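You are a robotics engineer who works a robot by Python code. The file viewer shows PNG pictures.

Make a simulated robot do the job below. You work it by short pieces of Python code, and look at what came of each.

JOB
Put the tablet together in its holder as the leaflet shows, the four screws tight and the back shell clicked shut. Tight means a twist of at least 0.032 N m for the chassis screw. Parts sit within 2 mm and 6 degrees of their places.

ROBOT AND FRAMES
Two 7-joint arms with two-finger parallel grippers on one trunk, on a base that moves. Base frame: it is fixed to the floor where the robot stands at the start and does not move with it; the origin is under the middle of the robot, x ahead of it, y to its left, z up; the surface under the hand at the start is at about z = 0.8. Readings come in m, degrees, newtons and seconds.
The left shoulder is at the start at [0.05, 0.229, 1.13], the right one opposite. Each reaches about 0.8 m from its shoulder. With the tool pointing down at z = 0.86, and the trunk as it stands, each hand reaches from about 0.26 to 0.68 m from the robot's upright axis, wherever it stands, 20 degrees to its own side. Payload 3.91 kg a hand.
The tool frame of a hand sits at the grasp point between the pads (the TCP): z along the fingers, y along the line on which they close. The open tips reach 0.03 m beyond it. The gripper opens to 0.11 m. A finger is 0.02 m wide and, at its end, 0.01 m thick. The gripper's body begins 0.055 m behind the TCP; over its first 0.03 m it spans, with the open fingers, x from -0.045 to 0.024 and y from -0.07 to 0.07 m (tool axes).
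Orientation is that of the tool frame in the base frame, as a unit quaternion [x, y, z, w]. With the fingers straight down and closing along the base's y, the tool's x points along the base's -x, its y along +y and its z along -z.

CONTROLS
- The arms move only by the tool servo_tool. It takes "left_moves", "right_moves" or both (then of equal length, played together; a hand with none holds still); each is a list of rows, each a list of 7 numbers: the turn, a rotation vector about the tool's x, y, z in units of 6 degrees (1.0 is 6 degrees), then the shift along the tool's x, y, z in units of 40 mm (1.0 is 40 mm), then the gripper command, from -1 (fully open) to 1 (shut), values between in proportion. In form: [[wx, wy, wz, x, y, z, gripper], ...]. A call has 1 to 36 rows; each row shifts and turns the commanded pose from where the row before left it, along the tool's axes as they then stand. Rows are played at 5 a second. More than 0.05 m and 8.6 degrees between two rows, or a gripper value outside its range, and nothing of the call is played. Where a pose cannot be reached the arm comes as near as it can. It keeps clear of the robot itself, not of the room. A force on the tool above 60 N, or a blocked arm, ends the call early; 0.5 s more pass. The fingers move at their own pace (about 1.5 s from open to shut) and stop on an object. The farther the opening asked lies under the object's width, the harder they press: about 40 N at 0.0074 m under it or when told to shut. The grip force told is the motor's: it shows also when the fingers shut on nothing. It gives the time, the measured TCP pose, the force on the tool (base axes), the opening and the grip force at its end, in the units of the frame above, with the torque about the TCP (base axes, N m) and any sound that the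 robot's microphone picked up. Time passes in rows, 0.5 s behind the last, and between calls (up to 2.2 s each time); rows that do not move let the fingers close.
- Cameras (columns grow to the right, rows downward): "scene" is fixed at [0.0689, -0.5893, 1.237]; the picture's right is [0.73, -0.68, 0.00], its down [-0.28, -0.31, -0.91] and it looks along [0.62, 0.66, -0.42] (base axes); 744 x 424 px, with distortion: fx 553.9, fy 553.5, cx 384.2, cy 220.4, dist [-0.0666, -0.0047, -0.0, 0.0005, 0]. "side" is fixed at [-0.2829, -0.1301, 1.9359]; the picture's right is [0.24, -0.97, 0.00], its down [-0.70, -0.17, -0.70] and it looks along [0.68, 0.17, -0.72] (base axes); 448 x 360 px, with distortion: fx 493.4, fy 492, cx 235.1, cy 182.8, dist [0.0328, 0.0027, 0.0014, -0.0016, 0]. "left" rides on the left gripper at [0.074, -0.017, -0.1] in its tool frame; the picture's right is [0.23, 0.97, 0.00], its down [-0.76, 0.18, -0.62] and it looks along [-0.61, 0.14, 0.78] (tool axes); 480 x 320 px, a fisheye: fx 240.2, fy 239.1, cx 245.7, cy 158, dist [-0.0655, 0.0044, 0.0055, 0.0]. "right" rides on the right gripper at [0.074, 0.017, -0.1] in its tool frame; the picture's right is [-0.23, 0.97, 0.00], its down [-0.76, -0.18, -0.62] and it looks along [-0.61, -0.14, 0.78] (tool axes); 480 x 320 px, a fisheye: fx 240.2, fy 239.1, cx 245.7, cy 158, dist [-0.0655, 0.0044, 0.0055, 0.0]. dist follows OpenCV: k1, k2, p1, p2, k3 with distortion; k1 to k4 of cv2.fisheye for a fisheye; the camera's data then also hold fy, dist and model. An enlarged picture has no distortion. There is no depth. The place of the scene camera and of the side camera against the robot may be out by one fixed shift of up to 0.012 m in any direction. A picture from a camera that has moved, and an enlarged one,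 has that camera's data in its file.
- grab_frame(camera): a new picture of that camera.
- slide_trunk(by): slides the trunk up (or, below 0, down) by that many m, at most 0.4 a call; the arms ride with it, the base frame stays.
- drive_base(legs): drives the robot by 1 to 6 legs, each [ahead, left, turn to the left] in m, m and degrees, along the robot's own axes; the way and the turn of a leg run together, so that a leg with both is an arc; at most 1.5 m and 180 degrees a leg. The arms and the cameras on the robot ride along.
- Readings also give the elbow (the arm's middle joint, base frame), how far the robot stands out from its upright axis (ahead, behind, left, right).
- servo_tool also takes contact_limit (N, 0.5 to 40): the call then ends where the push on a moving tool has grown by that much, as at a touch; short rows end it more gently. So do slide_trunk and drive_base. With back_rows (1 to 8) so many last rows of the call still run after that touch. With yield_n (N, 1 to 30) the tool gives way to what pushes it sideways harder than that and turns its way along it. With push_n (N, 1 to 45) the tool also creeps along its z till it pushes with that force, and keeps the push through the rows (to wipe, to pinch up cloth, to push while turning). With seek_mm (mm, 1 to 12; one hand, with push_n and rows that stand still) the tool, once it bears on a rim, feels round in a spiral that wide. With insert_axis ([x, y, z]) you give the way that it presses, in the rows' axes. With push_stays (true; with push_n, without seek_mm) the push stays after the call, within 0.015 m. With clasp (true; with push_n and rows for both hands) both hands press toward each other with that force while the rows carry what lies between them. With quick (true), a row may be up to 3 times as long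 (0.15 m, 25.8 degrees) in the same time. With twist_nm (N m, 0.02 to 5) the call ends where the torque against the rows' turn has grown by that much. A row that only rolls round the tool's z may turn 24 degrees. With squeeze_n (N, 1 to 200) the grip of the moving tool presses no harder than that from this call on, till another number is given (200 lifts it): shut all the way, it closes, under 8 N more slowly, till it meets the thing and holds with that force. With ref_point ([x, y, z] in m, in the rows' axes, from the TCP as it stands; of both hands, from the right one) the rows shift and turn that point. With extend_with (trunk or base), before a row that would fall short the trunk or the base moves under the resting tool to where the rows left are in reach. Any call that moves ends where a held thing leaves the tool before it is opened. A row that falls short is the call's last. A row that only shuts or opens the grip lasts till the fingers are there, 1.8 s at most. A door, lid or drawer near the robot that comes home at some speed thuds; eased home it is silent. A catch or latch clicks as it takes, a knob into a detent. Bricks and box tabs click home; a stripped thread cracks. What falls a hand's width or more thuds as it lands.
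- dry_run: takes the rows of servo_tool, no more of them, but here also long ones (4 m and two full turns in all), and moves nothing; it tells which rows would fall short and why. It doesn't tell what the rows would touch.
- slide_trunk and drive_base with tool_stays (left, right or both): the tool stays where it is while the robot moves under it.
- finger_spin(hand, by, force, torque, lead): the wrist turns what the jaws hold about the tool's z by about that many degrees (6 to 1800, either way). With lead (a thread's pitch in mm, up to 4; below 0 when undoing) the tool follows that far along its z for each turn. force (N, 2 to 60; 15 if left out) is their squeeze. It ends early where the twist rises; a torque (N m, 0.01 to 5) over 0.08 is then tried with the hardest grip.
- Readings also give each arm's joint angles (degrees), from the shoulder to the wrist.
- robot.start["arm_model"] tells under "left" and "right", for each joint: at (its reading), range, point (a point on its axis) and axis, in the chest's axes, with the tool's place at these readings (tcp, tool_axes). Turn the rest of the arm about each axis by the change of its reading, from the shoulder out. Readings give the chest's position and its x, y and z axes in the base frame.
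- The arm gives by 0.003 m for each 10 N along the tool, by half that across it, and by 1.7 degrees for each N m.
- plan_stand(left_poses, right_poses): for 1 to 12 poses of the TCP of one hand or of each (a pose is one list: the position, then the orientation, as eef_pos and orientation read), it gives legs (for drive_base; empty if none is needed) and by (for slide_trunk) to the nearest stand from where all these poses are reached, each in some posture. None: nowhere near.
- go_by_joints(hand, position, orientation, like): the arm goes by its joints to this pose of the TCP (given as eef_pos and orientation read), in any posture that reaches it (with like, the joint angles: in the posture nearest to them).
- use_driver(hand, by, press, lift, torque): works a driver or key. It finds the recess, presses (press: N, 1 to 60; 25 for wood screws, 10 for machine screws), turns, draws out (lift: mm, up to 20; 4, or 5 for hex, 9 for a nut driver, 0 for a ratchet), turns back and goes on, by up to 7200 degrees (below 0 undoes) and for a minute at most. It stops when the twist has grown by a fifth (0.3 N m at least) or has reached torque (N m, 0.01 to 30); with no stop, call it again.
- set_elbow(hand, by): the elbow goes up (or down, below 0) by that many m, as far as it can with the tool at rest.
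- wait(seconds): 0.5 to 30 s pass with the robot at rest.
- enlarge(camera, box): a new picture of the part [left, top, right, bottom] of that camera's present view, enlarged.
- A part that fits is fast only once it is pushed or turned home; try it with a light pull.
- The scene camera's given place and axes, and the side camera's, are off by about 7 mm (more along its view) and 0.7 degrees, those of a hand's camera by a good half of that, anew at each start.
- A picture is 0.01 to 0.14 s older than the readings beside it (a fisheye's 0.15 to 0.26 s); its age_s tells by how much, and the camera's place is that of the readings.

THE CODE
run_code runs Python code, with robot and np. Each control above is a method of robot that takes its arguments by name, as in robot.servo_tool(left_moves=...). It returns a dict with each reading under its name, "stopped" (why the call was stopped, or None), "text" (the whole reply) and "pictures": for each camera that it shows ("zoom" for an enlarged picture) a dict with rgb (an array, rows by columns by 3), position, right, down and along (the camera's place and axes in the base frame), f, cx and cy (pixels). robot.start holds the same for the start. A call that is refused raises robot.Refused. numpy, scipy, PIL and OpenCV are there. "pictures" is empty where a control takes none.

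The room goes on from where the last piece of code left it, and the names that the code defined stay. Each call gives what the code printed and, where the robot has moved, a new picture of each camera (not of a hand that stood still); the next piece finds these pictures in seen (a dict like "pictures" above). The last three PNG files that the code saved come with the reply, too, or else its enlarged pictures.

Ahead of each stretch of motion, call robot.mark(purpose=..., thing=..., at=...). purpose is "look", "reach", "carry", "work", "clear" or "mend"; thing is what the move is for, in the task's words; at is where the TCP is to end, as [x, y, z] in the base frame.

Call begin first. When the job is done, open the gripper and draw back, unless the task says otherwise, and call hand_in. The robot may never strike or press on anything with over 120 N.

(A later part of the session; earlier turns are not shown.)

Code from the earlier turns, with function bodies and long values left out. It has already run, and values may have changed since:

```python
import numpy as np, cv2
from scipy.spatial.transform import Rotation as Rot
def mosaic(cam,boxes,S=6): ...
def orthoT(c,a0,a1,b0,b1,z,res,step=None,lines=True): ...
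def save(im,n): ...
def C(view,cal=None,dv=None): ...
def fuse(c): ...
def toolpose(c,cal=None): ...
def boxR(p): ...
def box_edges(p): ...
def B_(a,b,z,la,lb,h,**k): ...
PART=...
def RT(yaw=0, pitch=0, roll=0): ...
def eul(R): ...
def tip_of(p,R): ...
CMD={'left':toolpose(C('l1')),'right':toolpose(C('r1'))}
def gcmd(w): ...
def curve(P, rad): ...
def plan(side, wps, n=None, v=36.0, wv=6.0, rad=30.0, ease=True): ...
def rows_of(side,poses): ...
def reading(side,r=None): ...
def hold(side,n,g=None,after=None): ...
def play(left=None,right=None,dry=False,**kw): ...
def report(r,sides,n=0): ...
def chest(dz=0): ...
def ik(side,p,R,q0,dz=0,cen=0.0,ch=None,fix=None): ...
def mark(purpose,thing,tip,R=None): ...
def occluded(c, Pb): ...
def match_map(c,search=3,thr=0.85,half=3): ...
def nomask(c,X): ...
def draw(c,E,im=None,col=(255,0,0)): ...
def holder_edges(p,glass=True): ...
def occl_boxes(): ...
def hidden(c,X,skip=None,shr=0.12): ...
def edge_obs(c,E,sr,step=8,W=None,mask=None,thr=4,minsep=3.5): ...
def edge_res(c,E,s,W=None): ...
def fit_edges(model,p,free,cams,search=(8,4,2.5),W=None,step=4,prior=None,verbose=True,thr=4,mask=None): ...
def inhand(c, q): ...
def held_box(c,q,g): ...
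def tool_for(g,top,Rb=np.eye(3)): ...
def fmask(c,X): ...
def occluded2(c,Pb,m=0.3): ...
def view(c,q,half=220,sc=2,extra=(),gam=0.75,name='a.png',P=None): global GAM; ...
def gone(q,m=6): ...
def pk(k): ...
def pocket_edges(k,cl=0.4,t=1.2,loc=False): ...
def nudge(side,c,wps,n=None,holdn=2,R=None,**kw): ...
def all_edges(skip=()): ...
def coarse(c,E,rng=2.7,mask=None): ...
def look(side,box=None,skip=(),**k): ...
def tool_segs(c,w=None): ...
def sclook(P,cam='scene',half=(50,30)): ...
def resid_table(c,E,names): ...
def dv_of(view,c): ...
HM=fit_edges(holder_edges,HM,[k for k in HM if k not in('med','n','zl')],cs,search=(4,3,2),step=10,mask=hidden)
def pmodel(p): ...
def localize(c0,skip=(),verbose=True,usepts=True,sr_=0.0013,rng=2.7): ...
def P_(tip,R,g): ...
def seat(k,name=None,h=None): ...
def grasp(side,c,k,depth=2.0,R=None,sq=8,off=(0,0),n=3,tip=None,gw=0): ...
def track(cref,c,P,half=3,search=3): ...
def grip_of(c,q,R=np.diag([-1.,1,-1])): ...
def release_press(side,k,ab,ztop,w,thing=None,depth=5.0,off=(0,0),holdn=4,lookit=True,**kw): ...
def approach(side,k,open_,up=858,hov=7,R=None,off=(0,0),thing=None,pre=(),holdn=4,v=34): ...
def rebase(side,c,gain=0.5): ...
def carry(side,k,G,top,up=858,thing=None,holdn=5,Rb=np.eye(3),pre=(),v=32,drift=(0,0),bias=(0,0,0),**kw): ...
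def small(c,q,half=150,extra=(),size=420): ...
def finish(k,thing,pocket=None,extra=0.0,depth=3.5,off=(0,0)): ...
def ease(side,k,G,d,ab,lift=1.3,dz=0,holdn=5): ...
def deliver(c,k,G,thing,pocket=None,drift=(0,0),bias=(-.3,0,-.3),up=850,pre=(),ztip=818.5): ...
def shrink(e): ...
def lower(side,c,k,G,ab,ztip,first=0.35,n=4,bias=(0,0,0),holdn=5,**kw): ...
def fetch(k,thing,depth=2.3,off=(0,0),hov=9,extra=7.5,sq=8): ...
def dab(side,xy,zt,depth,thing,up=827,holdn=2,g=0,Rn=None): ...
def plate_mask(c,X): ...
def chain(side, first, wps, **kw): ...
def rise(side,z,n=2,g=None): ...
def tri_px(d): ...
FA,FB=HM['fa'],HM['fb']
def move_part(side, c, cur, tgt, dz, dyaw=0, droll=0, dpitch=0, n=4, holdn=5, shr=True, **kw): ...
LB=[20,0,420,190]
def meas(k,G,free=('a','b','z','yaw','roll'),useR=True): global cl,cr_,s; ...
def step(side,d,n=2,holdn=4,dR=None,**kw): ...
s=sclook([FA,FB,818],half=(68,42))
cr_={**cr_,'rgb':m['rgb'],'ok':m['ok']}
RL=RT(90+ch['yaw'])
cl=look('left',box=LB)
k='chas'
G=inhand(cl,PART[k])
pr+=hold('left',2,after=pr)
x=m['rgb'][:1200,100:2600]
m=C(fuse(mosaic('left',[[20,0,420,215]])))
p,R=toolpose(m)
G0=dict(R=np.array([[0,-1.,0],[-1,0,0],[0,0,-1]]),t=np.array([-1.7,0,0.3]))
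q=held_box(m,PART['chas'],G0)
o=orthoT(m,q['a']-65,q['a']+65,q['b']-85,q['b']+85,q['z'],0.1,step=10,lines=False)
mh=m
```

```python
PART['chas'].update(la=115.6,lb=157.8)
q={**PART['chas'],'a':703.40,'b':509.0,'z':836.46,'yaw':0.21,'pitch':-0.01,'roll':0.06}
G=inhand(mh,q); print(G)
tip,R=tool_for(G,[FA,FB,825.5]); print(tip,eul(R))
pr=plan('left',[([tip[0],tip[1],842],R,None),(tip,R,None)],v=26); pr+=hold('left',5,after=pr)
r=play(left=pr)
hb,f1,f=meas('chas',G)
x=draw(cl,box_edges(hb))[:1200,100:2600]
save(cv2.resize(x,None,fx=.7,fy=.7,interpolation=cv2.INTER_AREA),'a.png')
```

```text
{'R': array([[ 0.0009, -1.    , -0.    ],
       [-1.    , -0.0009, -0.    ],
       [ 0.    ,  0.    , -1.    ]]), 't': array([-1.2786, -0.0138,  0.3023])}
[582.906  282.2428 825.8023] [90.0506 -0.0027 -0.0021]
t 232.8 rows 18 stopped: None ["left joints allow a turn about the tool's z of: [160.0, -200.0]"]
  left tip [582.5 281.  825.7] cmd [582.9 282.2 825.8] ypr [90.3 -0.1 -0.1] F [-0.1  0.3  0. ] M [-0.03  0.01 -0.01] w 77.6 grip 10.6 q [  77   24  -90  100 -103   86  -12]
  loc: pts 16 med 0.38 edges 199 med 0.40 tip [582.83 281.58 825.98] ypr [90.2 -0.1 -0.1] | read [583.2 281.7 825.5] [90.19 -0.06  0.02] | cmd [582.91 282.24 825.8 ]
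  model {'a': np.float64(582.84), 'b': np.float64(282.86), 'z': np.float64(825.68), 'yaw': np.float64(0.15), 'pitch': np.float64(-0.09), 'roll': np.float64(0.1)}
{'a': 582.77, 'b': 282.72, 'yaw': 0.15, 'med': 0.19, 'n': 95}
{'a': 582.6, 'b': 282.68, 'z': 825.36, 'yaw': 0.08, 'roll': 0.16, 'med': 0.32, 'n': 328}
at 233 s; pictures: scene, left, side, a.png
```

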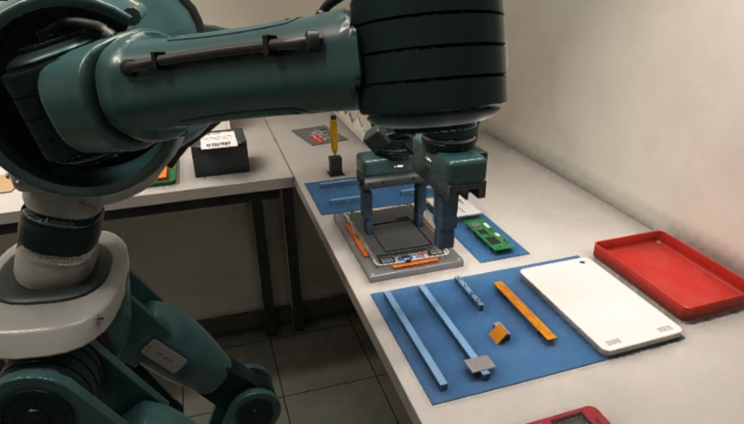

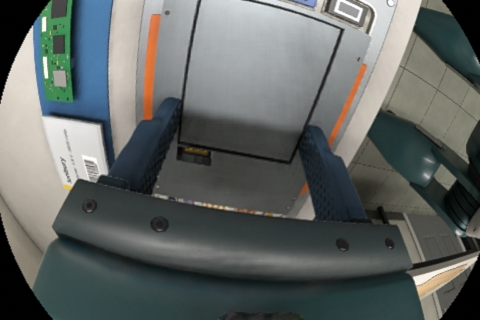

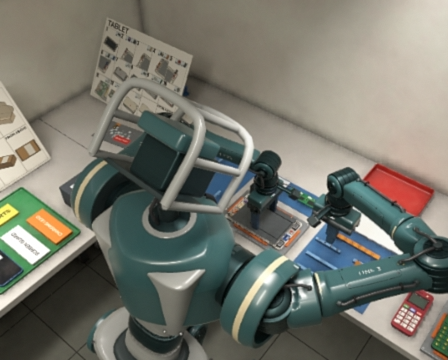

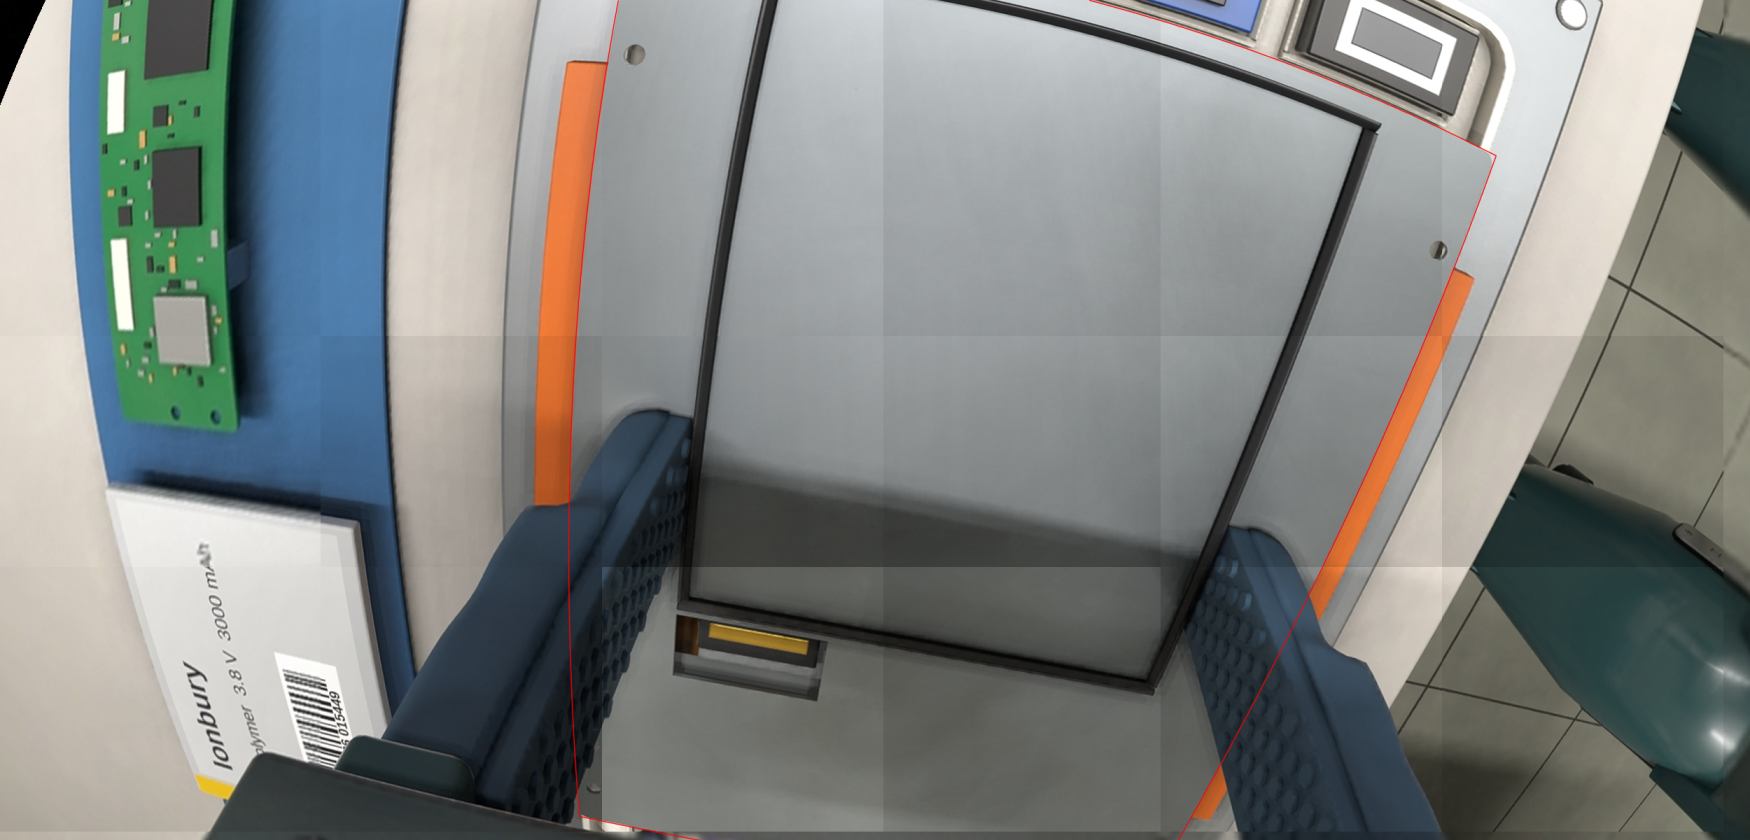

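```python
r=move_part('left',cl,[582.72,282.75],[FA,FB],-4.7,dyaw=-0.1,droll=-0.08,n=3,holdn=4)
hb,f1,f=meas('chas',G)
ims=[]
for c_ in (cl,s,cr_):
    for u,v in((-54.5,70),(54.5,70)):
        ims.append(view(c_,None,half=100,sc=2,P=[FA+u,FB+v,819],name=None,gam=0.7))
save(np.vstack([np.hstack(ims[0::2]),np.hstack(ims[1::2])]),'a.png'); print(HM)
```

```text
t 234.3 rows 7 stopped: None ["left joints allow a turn about the tool's z of: [160.0, -200.0]"]
  left tip [583.1 282.5 819.7] cmd [582.9 282.  821.3] ypr [90.3 -0.1 -0.1] F [-0.7 -0.6 -0.1] M [0.03 0.01 0.03] w 77.6 grip 11.3 q [  76   24  -91  100 -104   86  -12]
  loc: pts 16 med 0.30 edges 263 med 0.69 tip [583.07 281.91 820.24] ypr [90.24 -0.12 -0.12] | read [583.9 282.8 819.8] [90.26 -0.11 -0.08] | cmd [582.95 282.05 821.28]
  model {'a': np.float64(583.08), 'b': np.float64(283.18), 'z': np.float64(819.94), 'yaw': np.float64(0.19), 'pitch': np.float64(-0.12), 'roll': np.float64(0.12)}
{'a': 582.83, 'b': 282.97, 'yaw': 0.17, 'med': 0.2, 'n': 95}
{'a': 582.85, 'b': 282.96, 'z': 820.09, 'yaw': 0.13, 'roll': 0.43, 'med': 0.68, 'n': 335}
{'a': 582.6935919234135, 'b': 283.76338254897223, 'zg': 814.9239039863116, 'gu': 68.0518877327772, 'gv': 107.98980496401198, 'gl': 59.993284370460344, 'gs': 36.06488961040029, 'hg': 2.950664541322933, 'fa': 582.9187315002677, 'fb': 283.52141884614144, 'zr': 818.2554772471196, 'ru': 60.14264640357854, 'rv': 100.06335544938209, 'rt': 1.6877829319627216, 'zf': 813.2412238229684, 'lu': 46.449840865159835, 'lv': 75.96726811352754, 'zl': 816.5, 'eu': 50.42255583661408, 'dv': 78.12813572235028, 'dt': 1.57499568879105, 'med': 0.3091763406485152, 'n': 4011}
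at 234 s; pictures: scene, left, side, a.png
```

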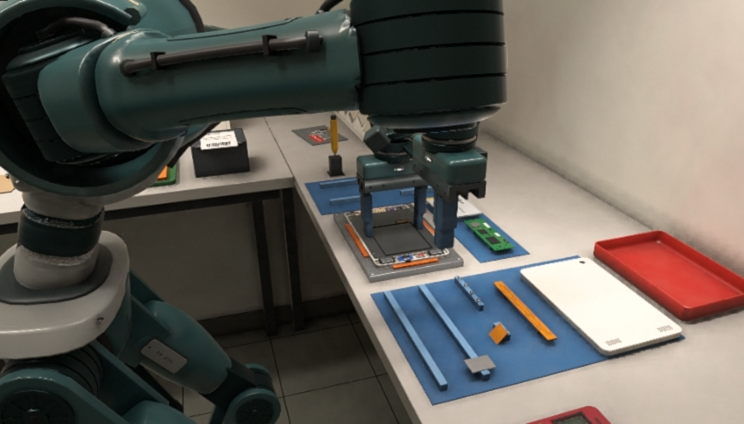

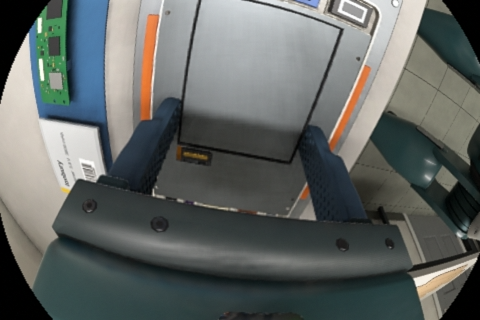

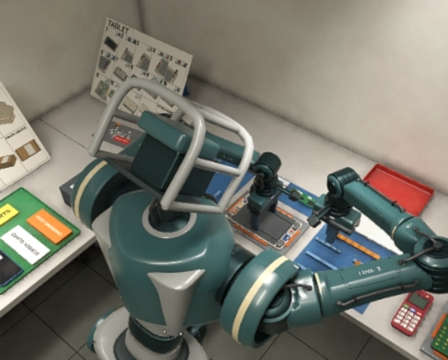

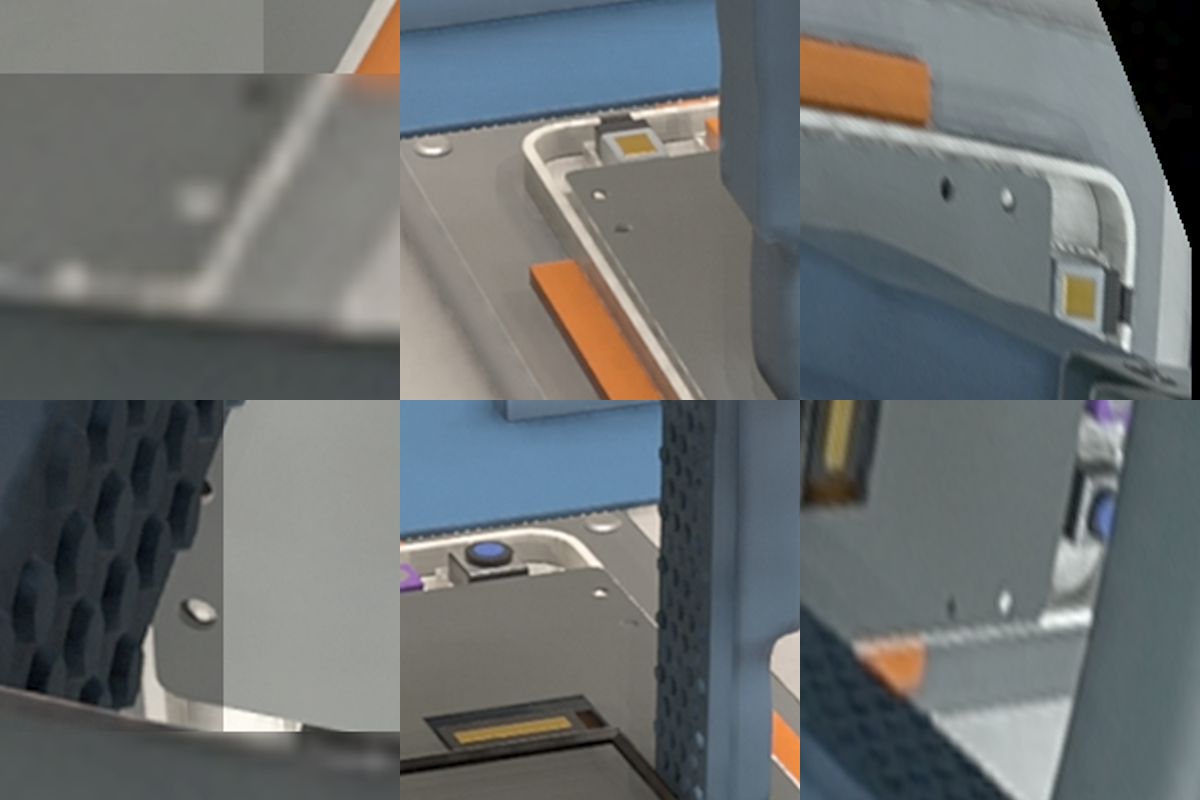

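```python
r=step('left',[0,0.3,-5.2],n=4,holdn=4)
hb,f1,f=meas('chas',G)
ims=[]
for c_ in (cl,s,cr_):
    for u,v in((-54.5,64),(54.5,64),(-54.5,-66),(54.5,-66)):
        ims.append(view(c_,None,half=100,sc=2,P=[FA+u,FB+v,817],name=None,gam=0.7))
save(np.vstack([np.hstack(ims[0:4]),np.hstack(ims[4:8]),np.hstack(ims[8:])]),'a.png')
```

```text
t 236.0 rows 8 stopped: None ["left joints allow a turn about the tool's z of: [160.0, -200.0]"]
  left tip [582.3 282.5 817.4] cmd [582.9 282.3 816.1] ypr [90.1  0.   0. ] F [-1.   0.5  7.2] M [ 0.03  0.07 -0.01] w 77.6 grip 10.9 q [  76   24  -91  100 -104   86  -13]
  loc: pts 16 med 0.36 edges 270 med 0.51 tip [583.42 282.8  818.3 ] ypr [90.15 -0.06 -0.08] | read [583.  283.3 817.5] [90.15 -0.13 -0.03] | cmd [582.95 282.35 816.08]
  model {'a': np.float64(583.43), 'b': np.float64(284.07), 'z': np.float64(818.0), 'yaw': np.float64(0.1), 'pitch': np.float64(-0.07), 'roll': np.float64(0.06)}
{'a': 583.66, 'b': 284.14, 'yaw': 0.01, 'med': 0.16, 'n': 92}
{'a': 584.1, 'b': 284.09, 'z': 817.04, 'yaw': 0.03, 'roll': 0.51, 'med': 0.39, 'n': 310}
at 236 s; pictures: scene, side, a.png
```

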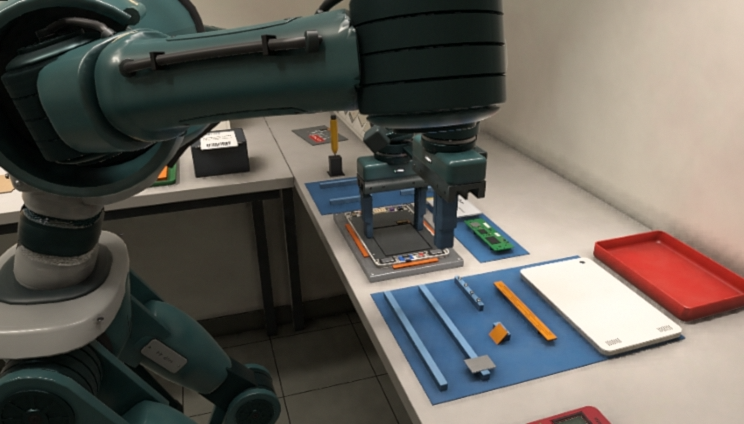

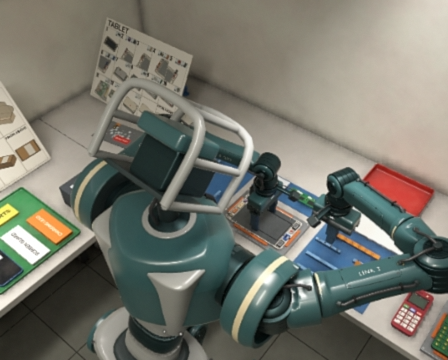

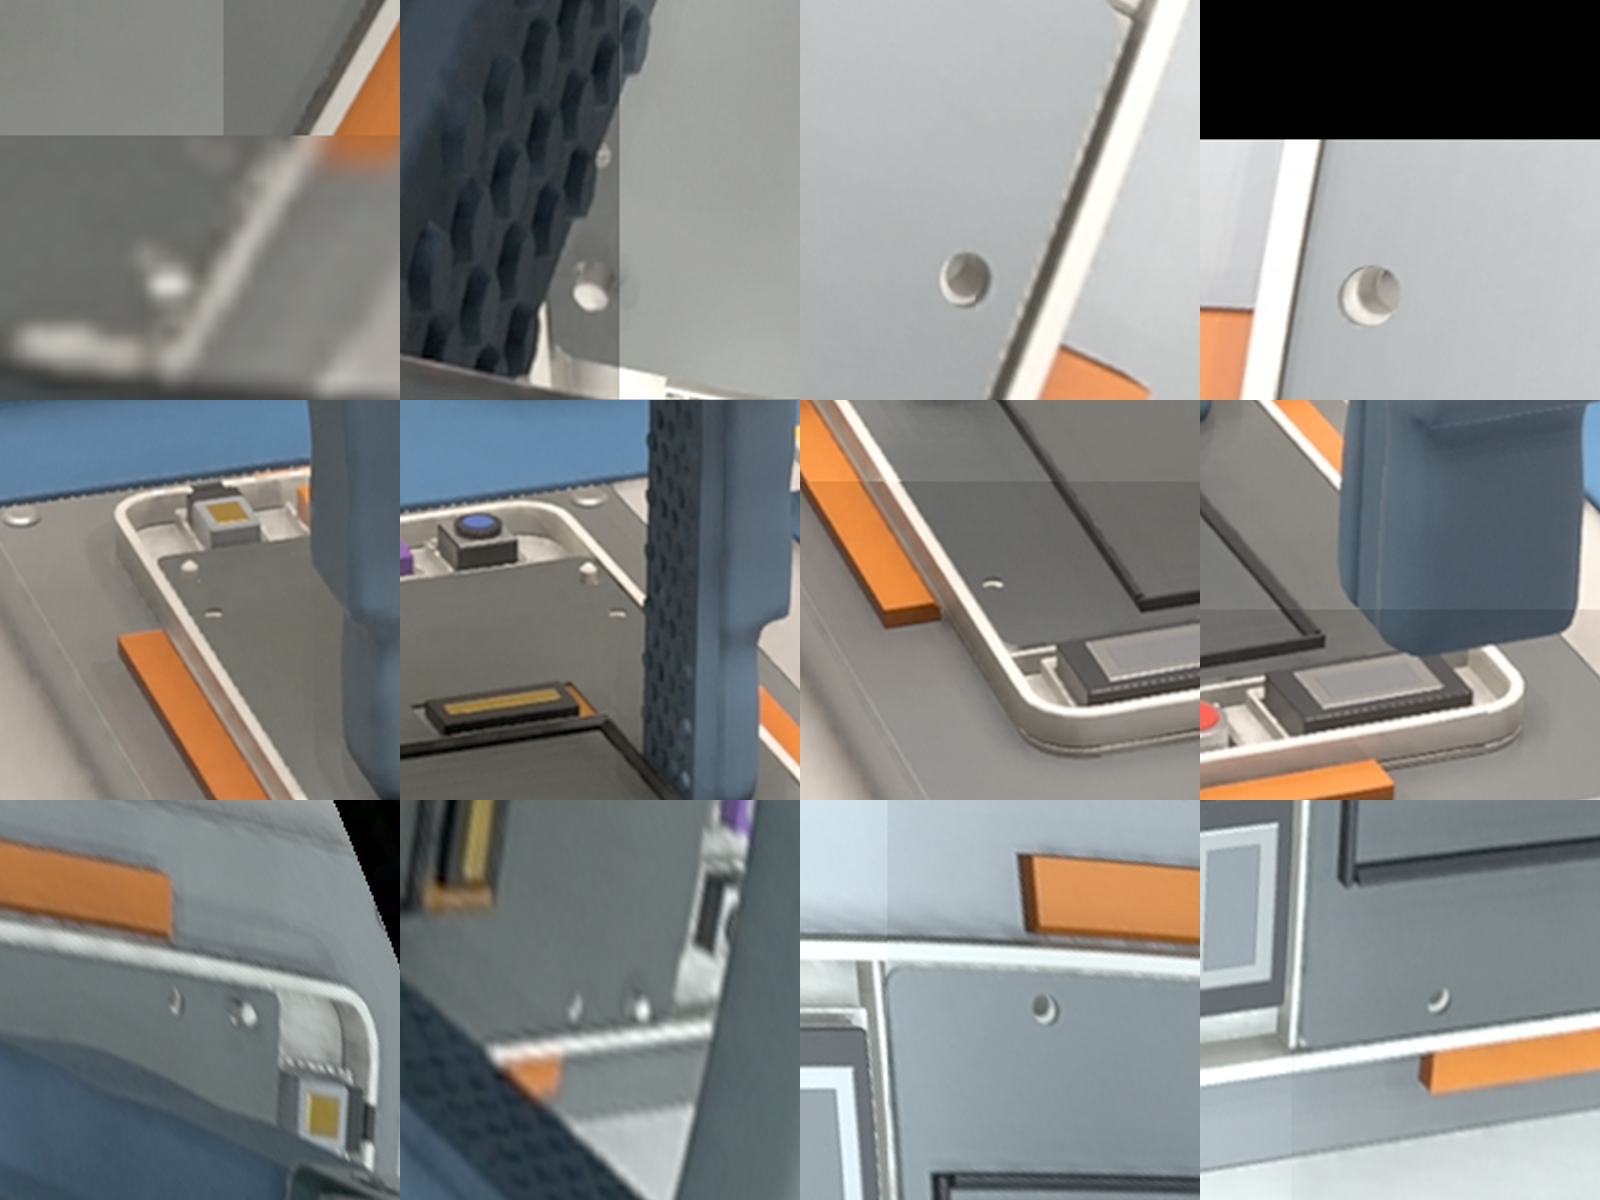

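```python
t0=tip_of(*CMD['left']); R=CMD['left'][1]
mark('work','chassis',[t0[0],t0[1],817.3],R)
pr=[P_(t0+[0,0,-1.6],R,0)]*3+[P_(t0+[0,0,1.0],R,0),P_(t0+[0,0,1.0],R,85),P_(t0+[0,0,1.3],R,85)]
r=play(left=pr)
PART['chas'].update(a=FA,b=FB,z=817.2,yaw=0,held=0,noloc=1)
p=PART['bat']; RB=RT(90+p['yaw']); t=np.array([p['a'],p['b'],p['z']])
mark('reach','battery',t-[0,0,1.8],RB)
pr=chain('left',rise('left',828,n=2),[([t0[0]+15,t0[1]+8,842],None,85),([t[0],t[1],842],RB,85),(t+[0,0,6],RB,85)],v=32); pr+=hold('left',4,after=pr)
r=play(left=pr)
cl=look('left',box=LB)
x=draw(cl,box_edges(p))[:1200,100:2600]
save(cv2.resize(x,None,fx=.7,fy=.7,interpolation=cv2.INTER_AREA),'a.png')
```

```text
t 237.7 rows 6 stopped: None ["left joints allow a turn about the tool's z of: [160.0, -200.0]"]
  left tip [582.5 283.1 817.5] cmd [582.9 282.3 817.4] ypr [90.1  0.1  0.1] F [ 0.2 -2.2  2.8] M [-0.04  0.08  0.07] w 85.5 grip 0.0 q [  76   24  -91  100 -104   86  -13]
t 240.8 rows 15 stopped: None ["left joints allow a turn about the tool's z of: [130.0, -220.0]"]
  left tip [726.3 359.7 820.8] cmd [726.4 356.7 821.2] ypr [90.7  0.   0.2] F [ 0.1  0.6 -0.1] M [ 0.03 -0.02 -0.01] w 85.5 grip 0.1 q [ 79  22 -88  67 -99  84 -44]
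  loc: pts 5 med 0.61 edges 548 med 0.25 tip [726.25 358.95 821.98] ypr [90.61  0.18  0.11] | read [727.2 359.3 820.7] [90.63  0.04  0.17] | cmd [726.35 356.68 821.17]
at 241 s; pictures: scene, left, side, a.png
```

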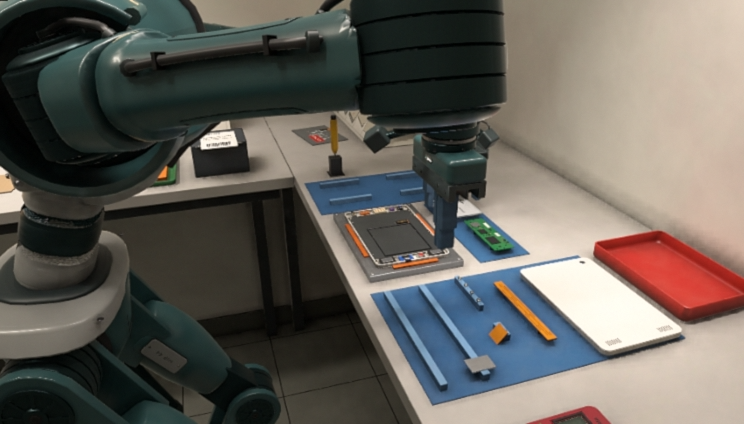

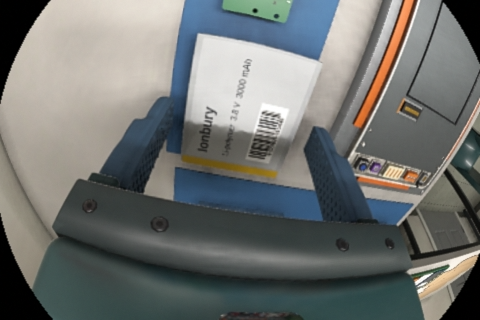

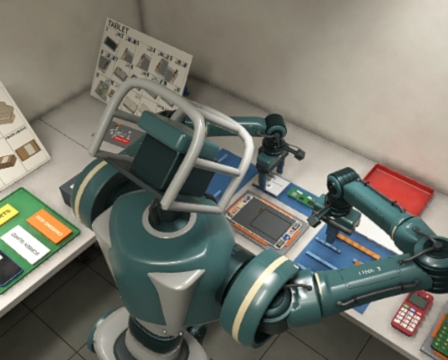

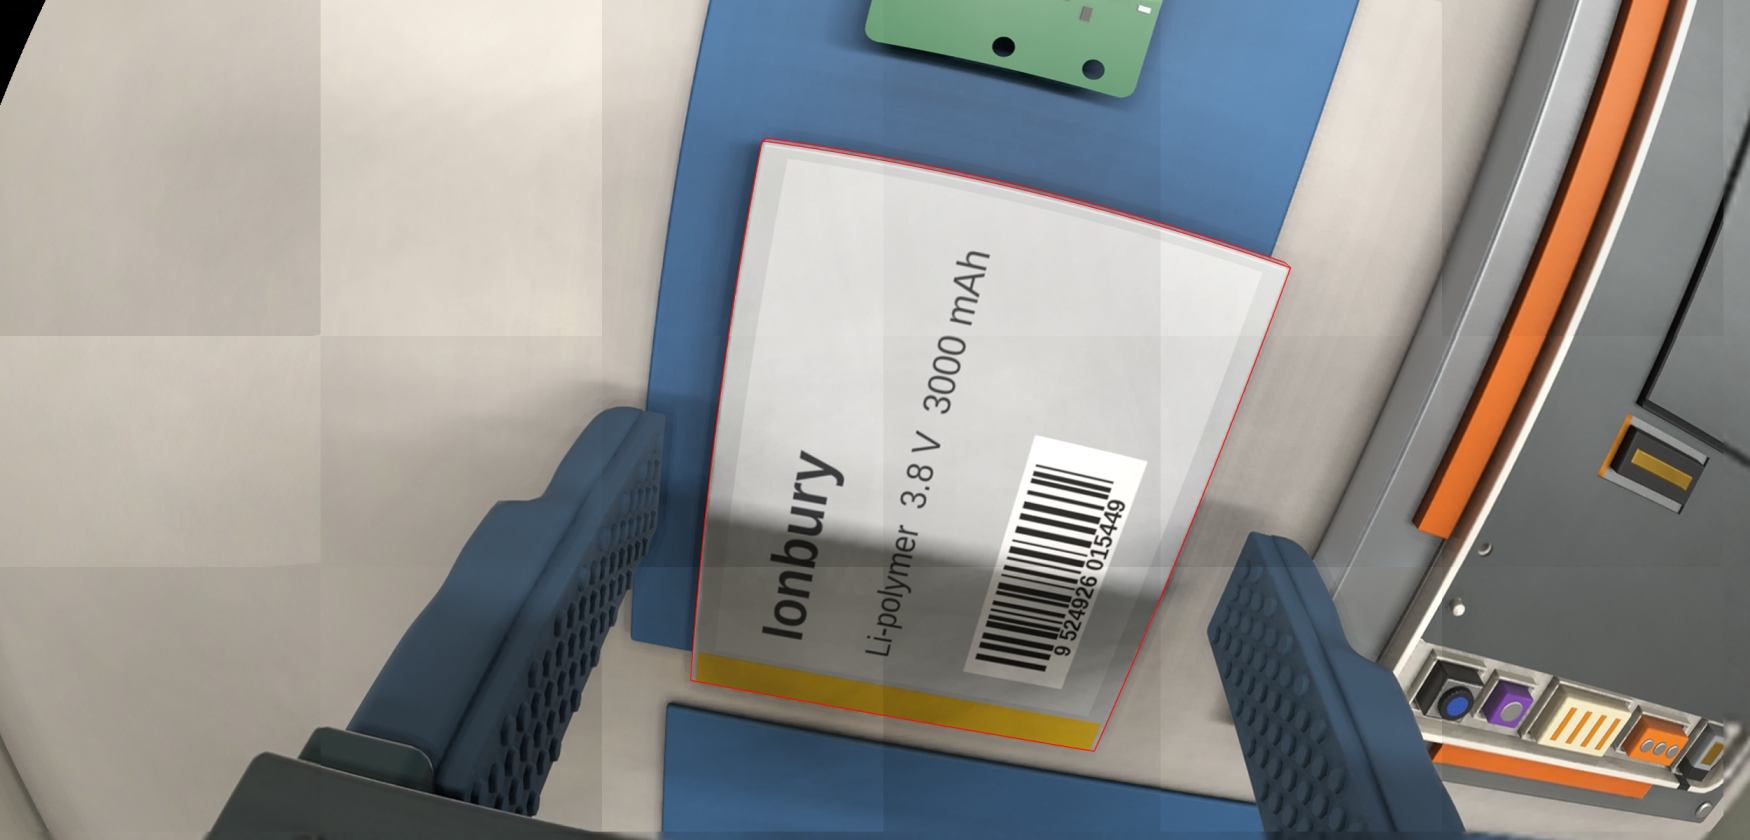

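```python
k='bat'; p=PART[k]; rebase('left',cl,0.6)
t=np.array([p['a'],p['b']+0.8,p['z']-1.4])
pr=plan('left',[(t+[0,0,4],RB,None),(t,RB,None)],n=4,rad=2); pr+=hold('left',1,after=pr); pr+=hold('left',1,0,after=pr); pr+=hold('left',2,after=pr)
r=play(left=pr,squeeze_n=10)
cl=look('left',box=LB)
f=fit_edges(box_edges,{**p,'toponly':1},['a','b','yaw','z'],[cl],search=(8,5,3),mask=fmask,step=8)
x=draw(cl,box_edges(f))[:1200,100:2600]
save(cv2.resize(x,None,fx=.7,fy=.7,interpolation=cv2.INTER_AREA),'a.png'); print(inhand(cl,f))
```

```text
t 243.4 rows 8 stopped: None ["left joints allow a turn about the tool's z of: [120.0, -220.0]"]
  left tip [726.8 357.4 811.8] cmd [726.4 357.5 813.8] ypr [90.7 -0.3  0.1] F [ 0.4  0.2 -0.9] M [-0.01 -0.03  0.02] w 73.4 grip 10.3 q [ 78  21 -88  66 -99  83 -44]
  loc: pts 7 med 0.86 edges 532 med 0.72 tip [726.55 357.57 812.64] ypr [90.74 -0.4  -0.05] | read [727.2 358.2 812.4] [90.67 -0.44  0.03] | cmd [726.35 357.48 813.77]
{'a': 726.51, 'b': 356.66, 'yaw': 0.48, 'z': 815.09, 'med': 0.23, 'n': 207}
{'R': array([[ 0.0046, -1.    , -0.007 ],
       [-1.    , -0.0046, -0.0009],
       [ 0.0009,  0.007 , -1.    ]]), 't': array([ 0.8917,  0.0524, -2.4515])}
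at 243 s; pictures: scene, left, side, a.png
```

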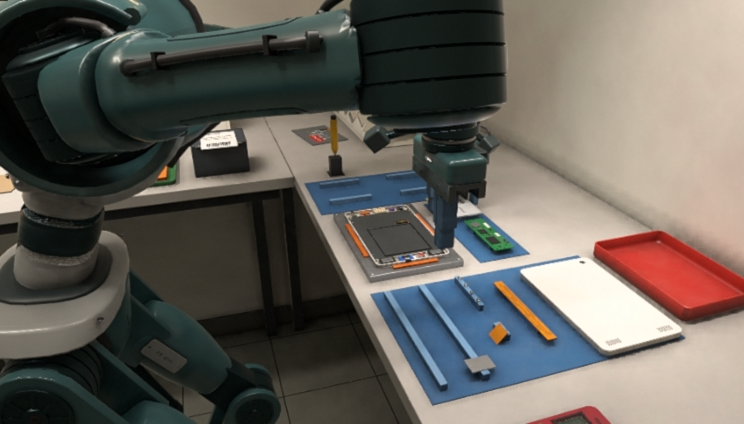

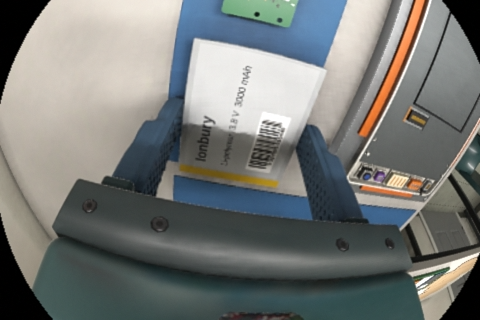

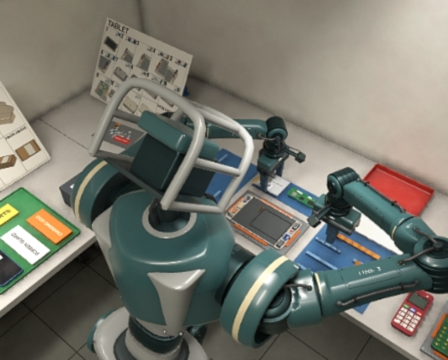

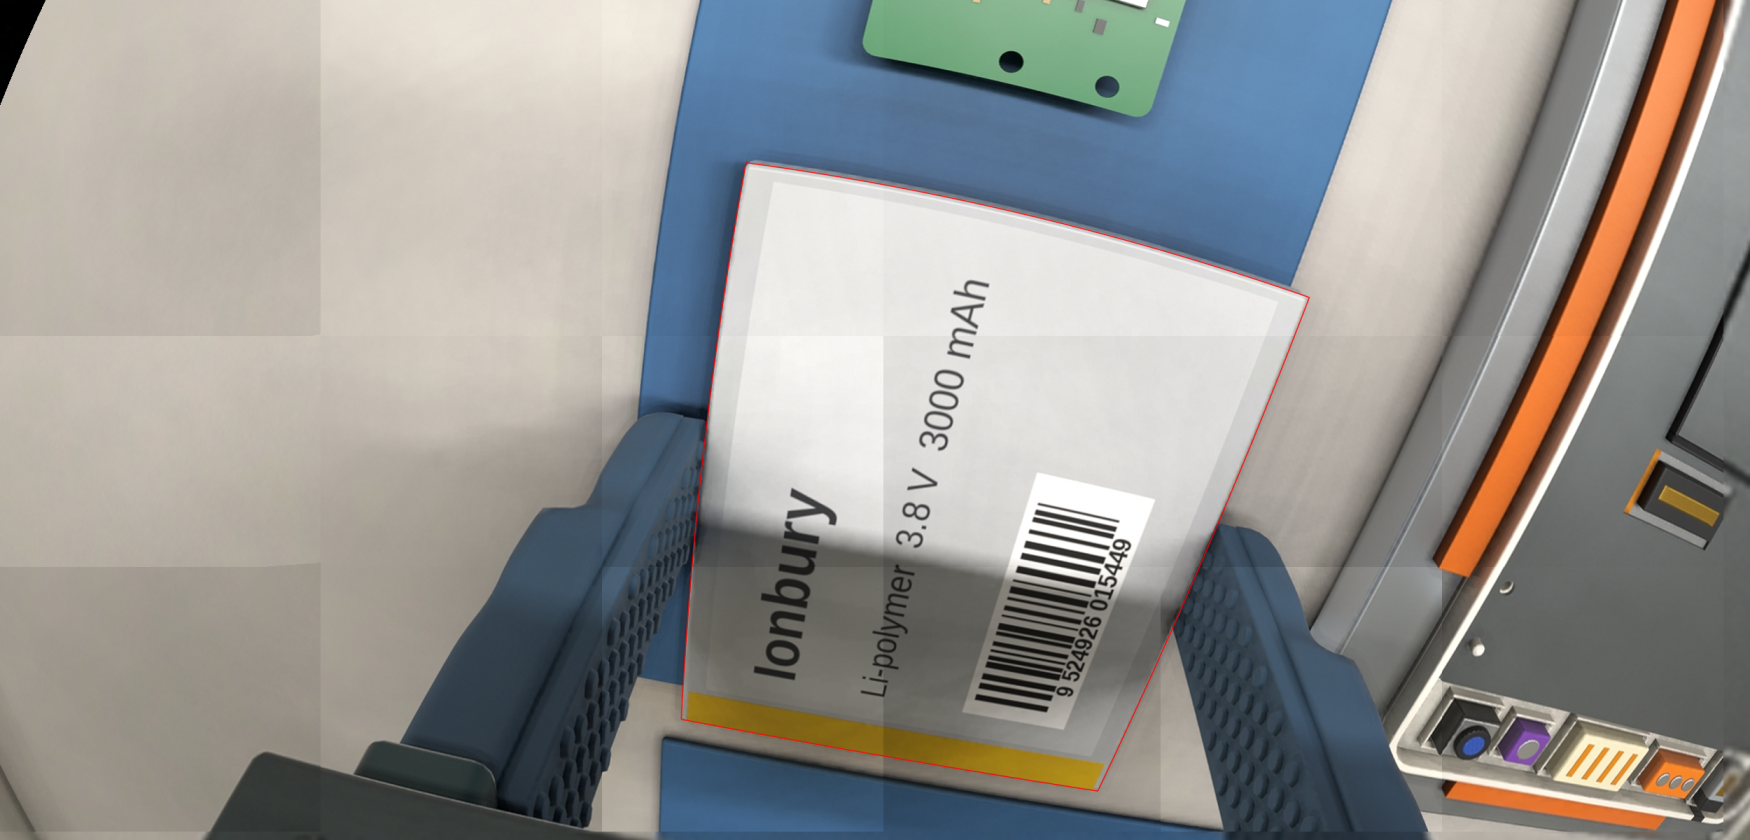

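```python
PART['bat'].update(h=3.8); G=inhand(cl,f); G['R']=Rot.from_euler('z',0).as_matrix()@G['R']
PART['bat']['held']=1; gone(PART['bat'])
BAY=np.array([FA,FB-27.0])
tip,R=tool_for(G,[*BAY,826.0]); print(tip,eul(R)); t0=tip_of(*CMD['left'])
mark('carry','battery',tip-[0,0,5],R)
pr=chain('left',rise('left',822,n=2),[([t0[0]-8,t0[1]-5,842],None,None),([tip[0],tip[1],842],R,None),(tip,R,None)],v=28); pr+=hold('left',5,after=pr)
r=play(left=pr)
hb,f1,f=meas('bat',G)
def bay_edges(p):
    E=[]; o=np.array([p['a'],p['b'],p['z']]); R=boxR(p); x,y,t,h=p['la']/2,p['lb']/2,p['t'],p['h']
    for s in(1,-1):
        for d,sg in((0,-1),(t,1)):
            E.append(([s*(x+d),-y,h],[s*(x+d),y,h],[s*sg,0,0],[0,0,1])); E.append(([-x,s*(y+d),h],[x,s*(y+d),h],[0,s*sg,0],[0,0,1]))
            E.append(([s*(x+d),-y,0],[s*(x+d),y,0],[s*sg,0,0],[0,0,-1])); E.append(([-x,s*(y+d),0],[x,s*(y+d),0],[0,s*sg,0],[0,0,-1]))
    E=np.array(E,float)@R.T; E[:,:2]+=o; return E
BY=B_(BAY[0],BAY[1],817.2,74.6,94.6,1.5,t=1.8)
x=draw(cl,bay_edges(BY),draw(cl,box_edges(hb)),col=(0,255,0))[:1200,100:2600]
save(cv2.resize(x,None,fx=.7,fy=.7,interpolation=cv2.INTER_AREA),'a.png')
```

```text
[582.9692 257.4305 823.5548] [90.2632 -0.4004 -0.053 ]
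t 246.9 rows 17 stopped: None ["left joints allow a turn about the tool's z of: [160.0, -190.0]"]
  left tip [581.3 257.1 820.8] cmd [583.  257.4 823.6] ypr [90.7 -0.3  0.1] F [ 0.2 -0.8 -0.7] M [ 0.04  0.01 -0.02] w 73.4 grip 10.6 q [  76   19  -91   97 -104   87  -10]
  loc: pts 17 med 0.26 edges 169 med 0.23 tip [581.65 255.9  821.86] ypr [90.64 -0.27 -0.01] | read [581.6 257.  821. ] [90.68 -0.35  0.06] | cmd [582.97 257.43 823.55]
  model {'a': np.float64(581.61), 'b': np.float64(255.0), 'z': np.float64(824.3), 'yaw': np.float64(0.38), 'pitch': np.float64(0.04), 'roll': np.float64(-0.13)}
{'a': 581.79, 'b': 255.09, 'yaw': 0.61, 'med': 0.69, 'n': 269}
{'a': 581.62, 'b': 255.34, 'z': 823.79, 'yaw': 0.33, 'roll': 0.29, 'med': 0.42, 'n': 551}
at 247 s; pictures: scene, left, side, a.png
```

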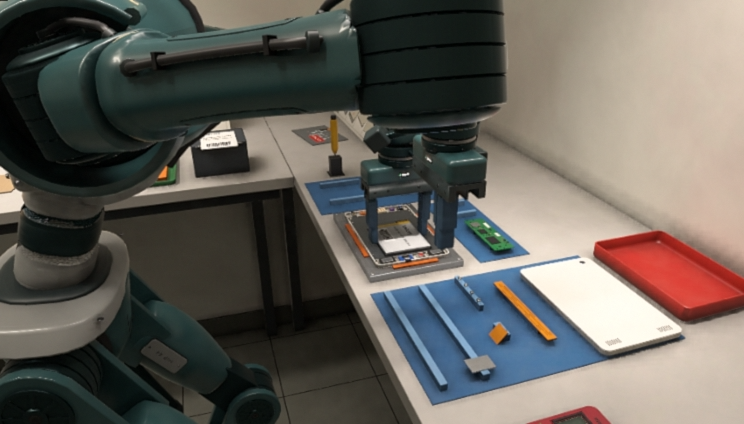

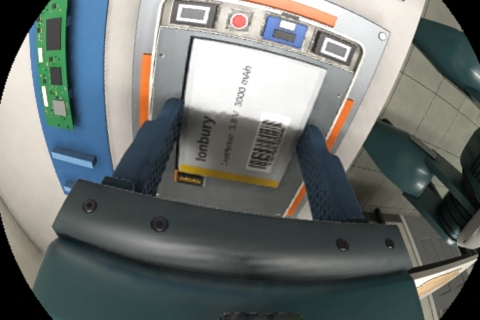

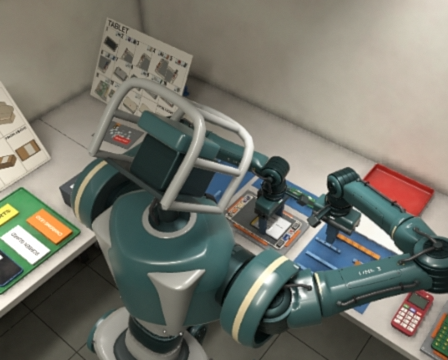

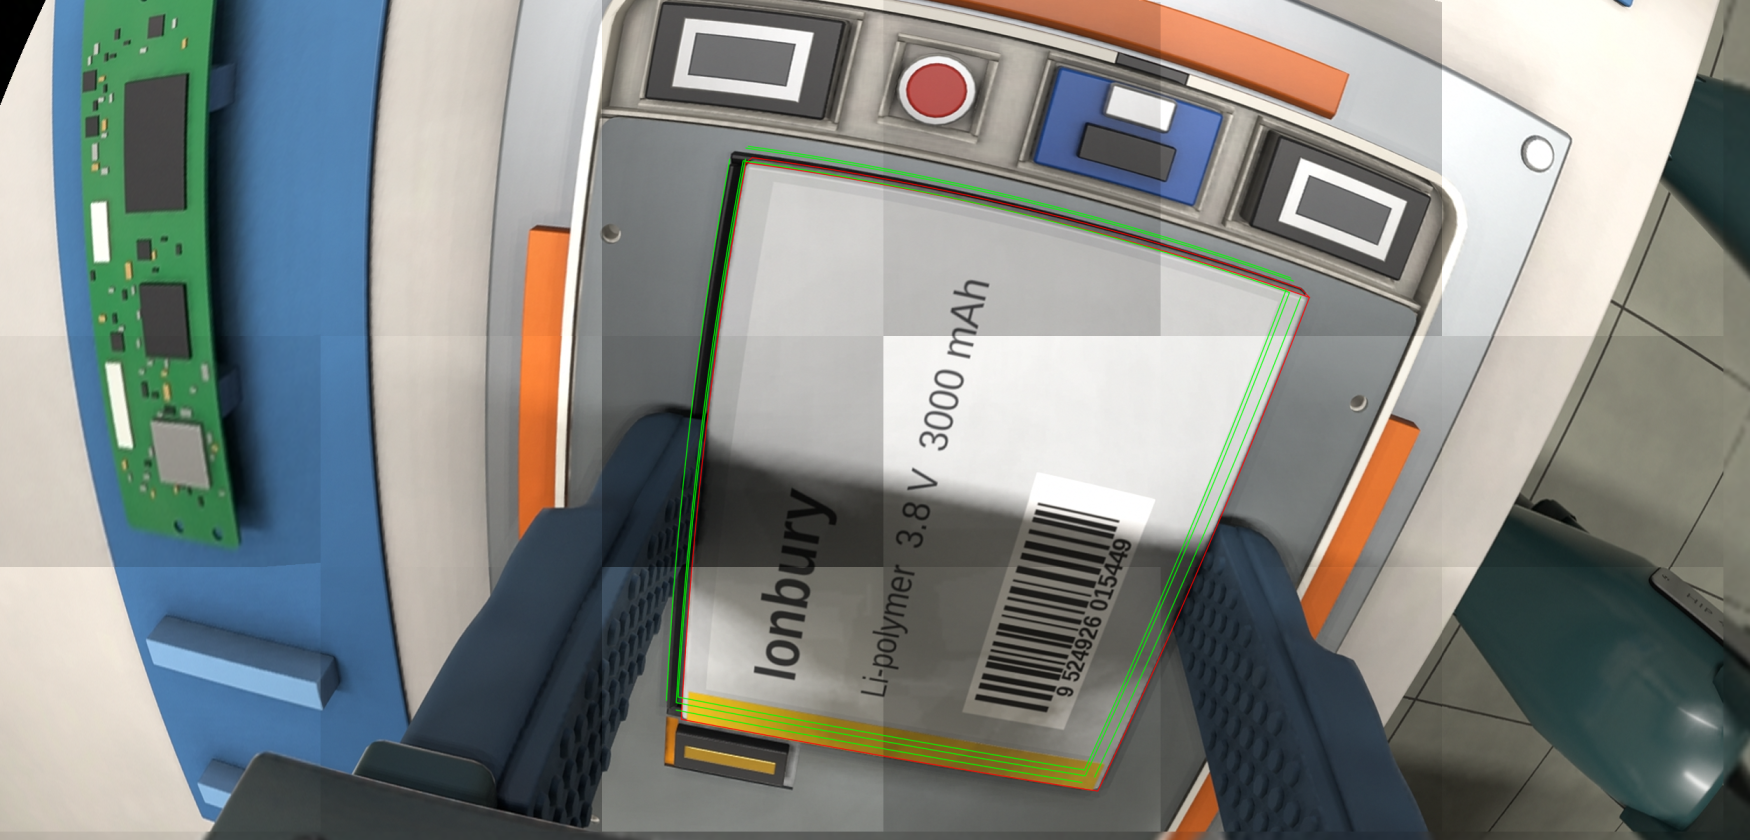

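```python
o=orthoT(cl,FA-62,FA+62,FB-100,FB-40,817.2,0.07,step=5,lines=False)
o=np.rot90(o,-1)
save(np.ascontiguousarray(o),'a.png')
def hole(c,P,r=2.2,res=0.03,dark=None):
    return orthoT(c,P[0]-r*2,P[0]+r*2,P[1]-r*2,P[1]+r*2,P[2],res,step=1)
save(np.hstack([hole(cl,[FA+54.5,FB-62,817.2])[:290,:290],hole(cl,[FA-54.5,FB-62,817.2])[:290,:290],hole(cl,[FA+38,FB-75,818.7])[:290,:290],hole(cl,[FA-38,FB-75,818.7])[:290,:290]]),'b.png')
```

```text
at 247 s; pictures: a.png, b.png
```

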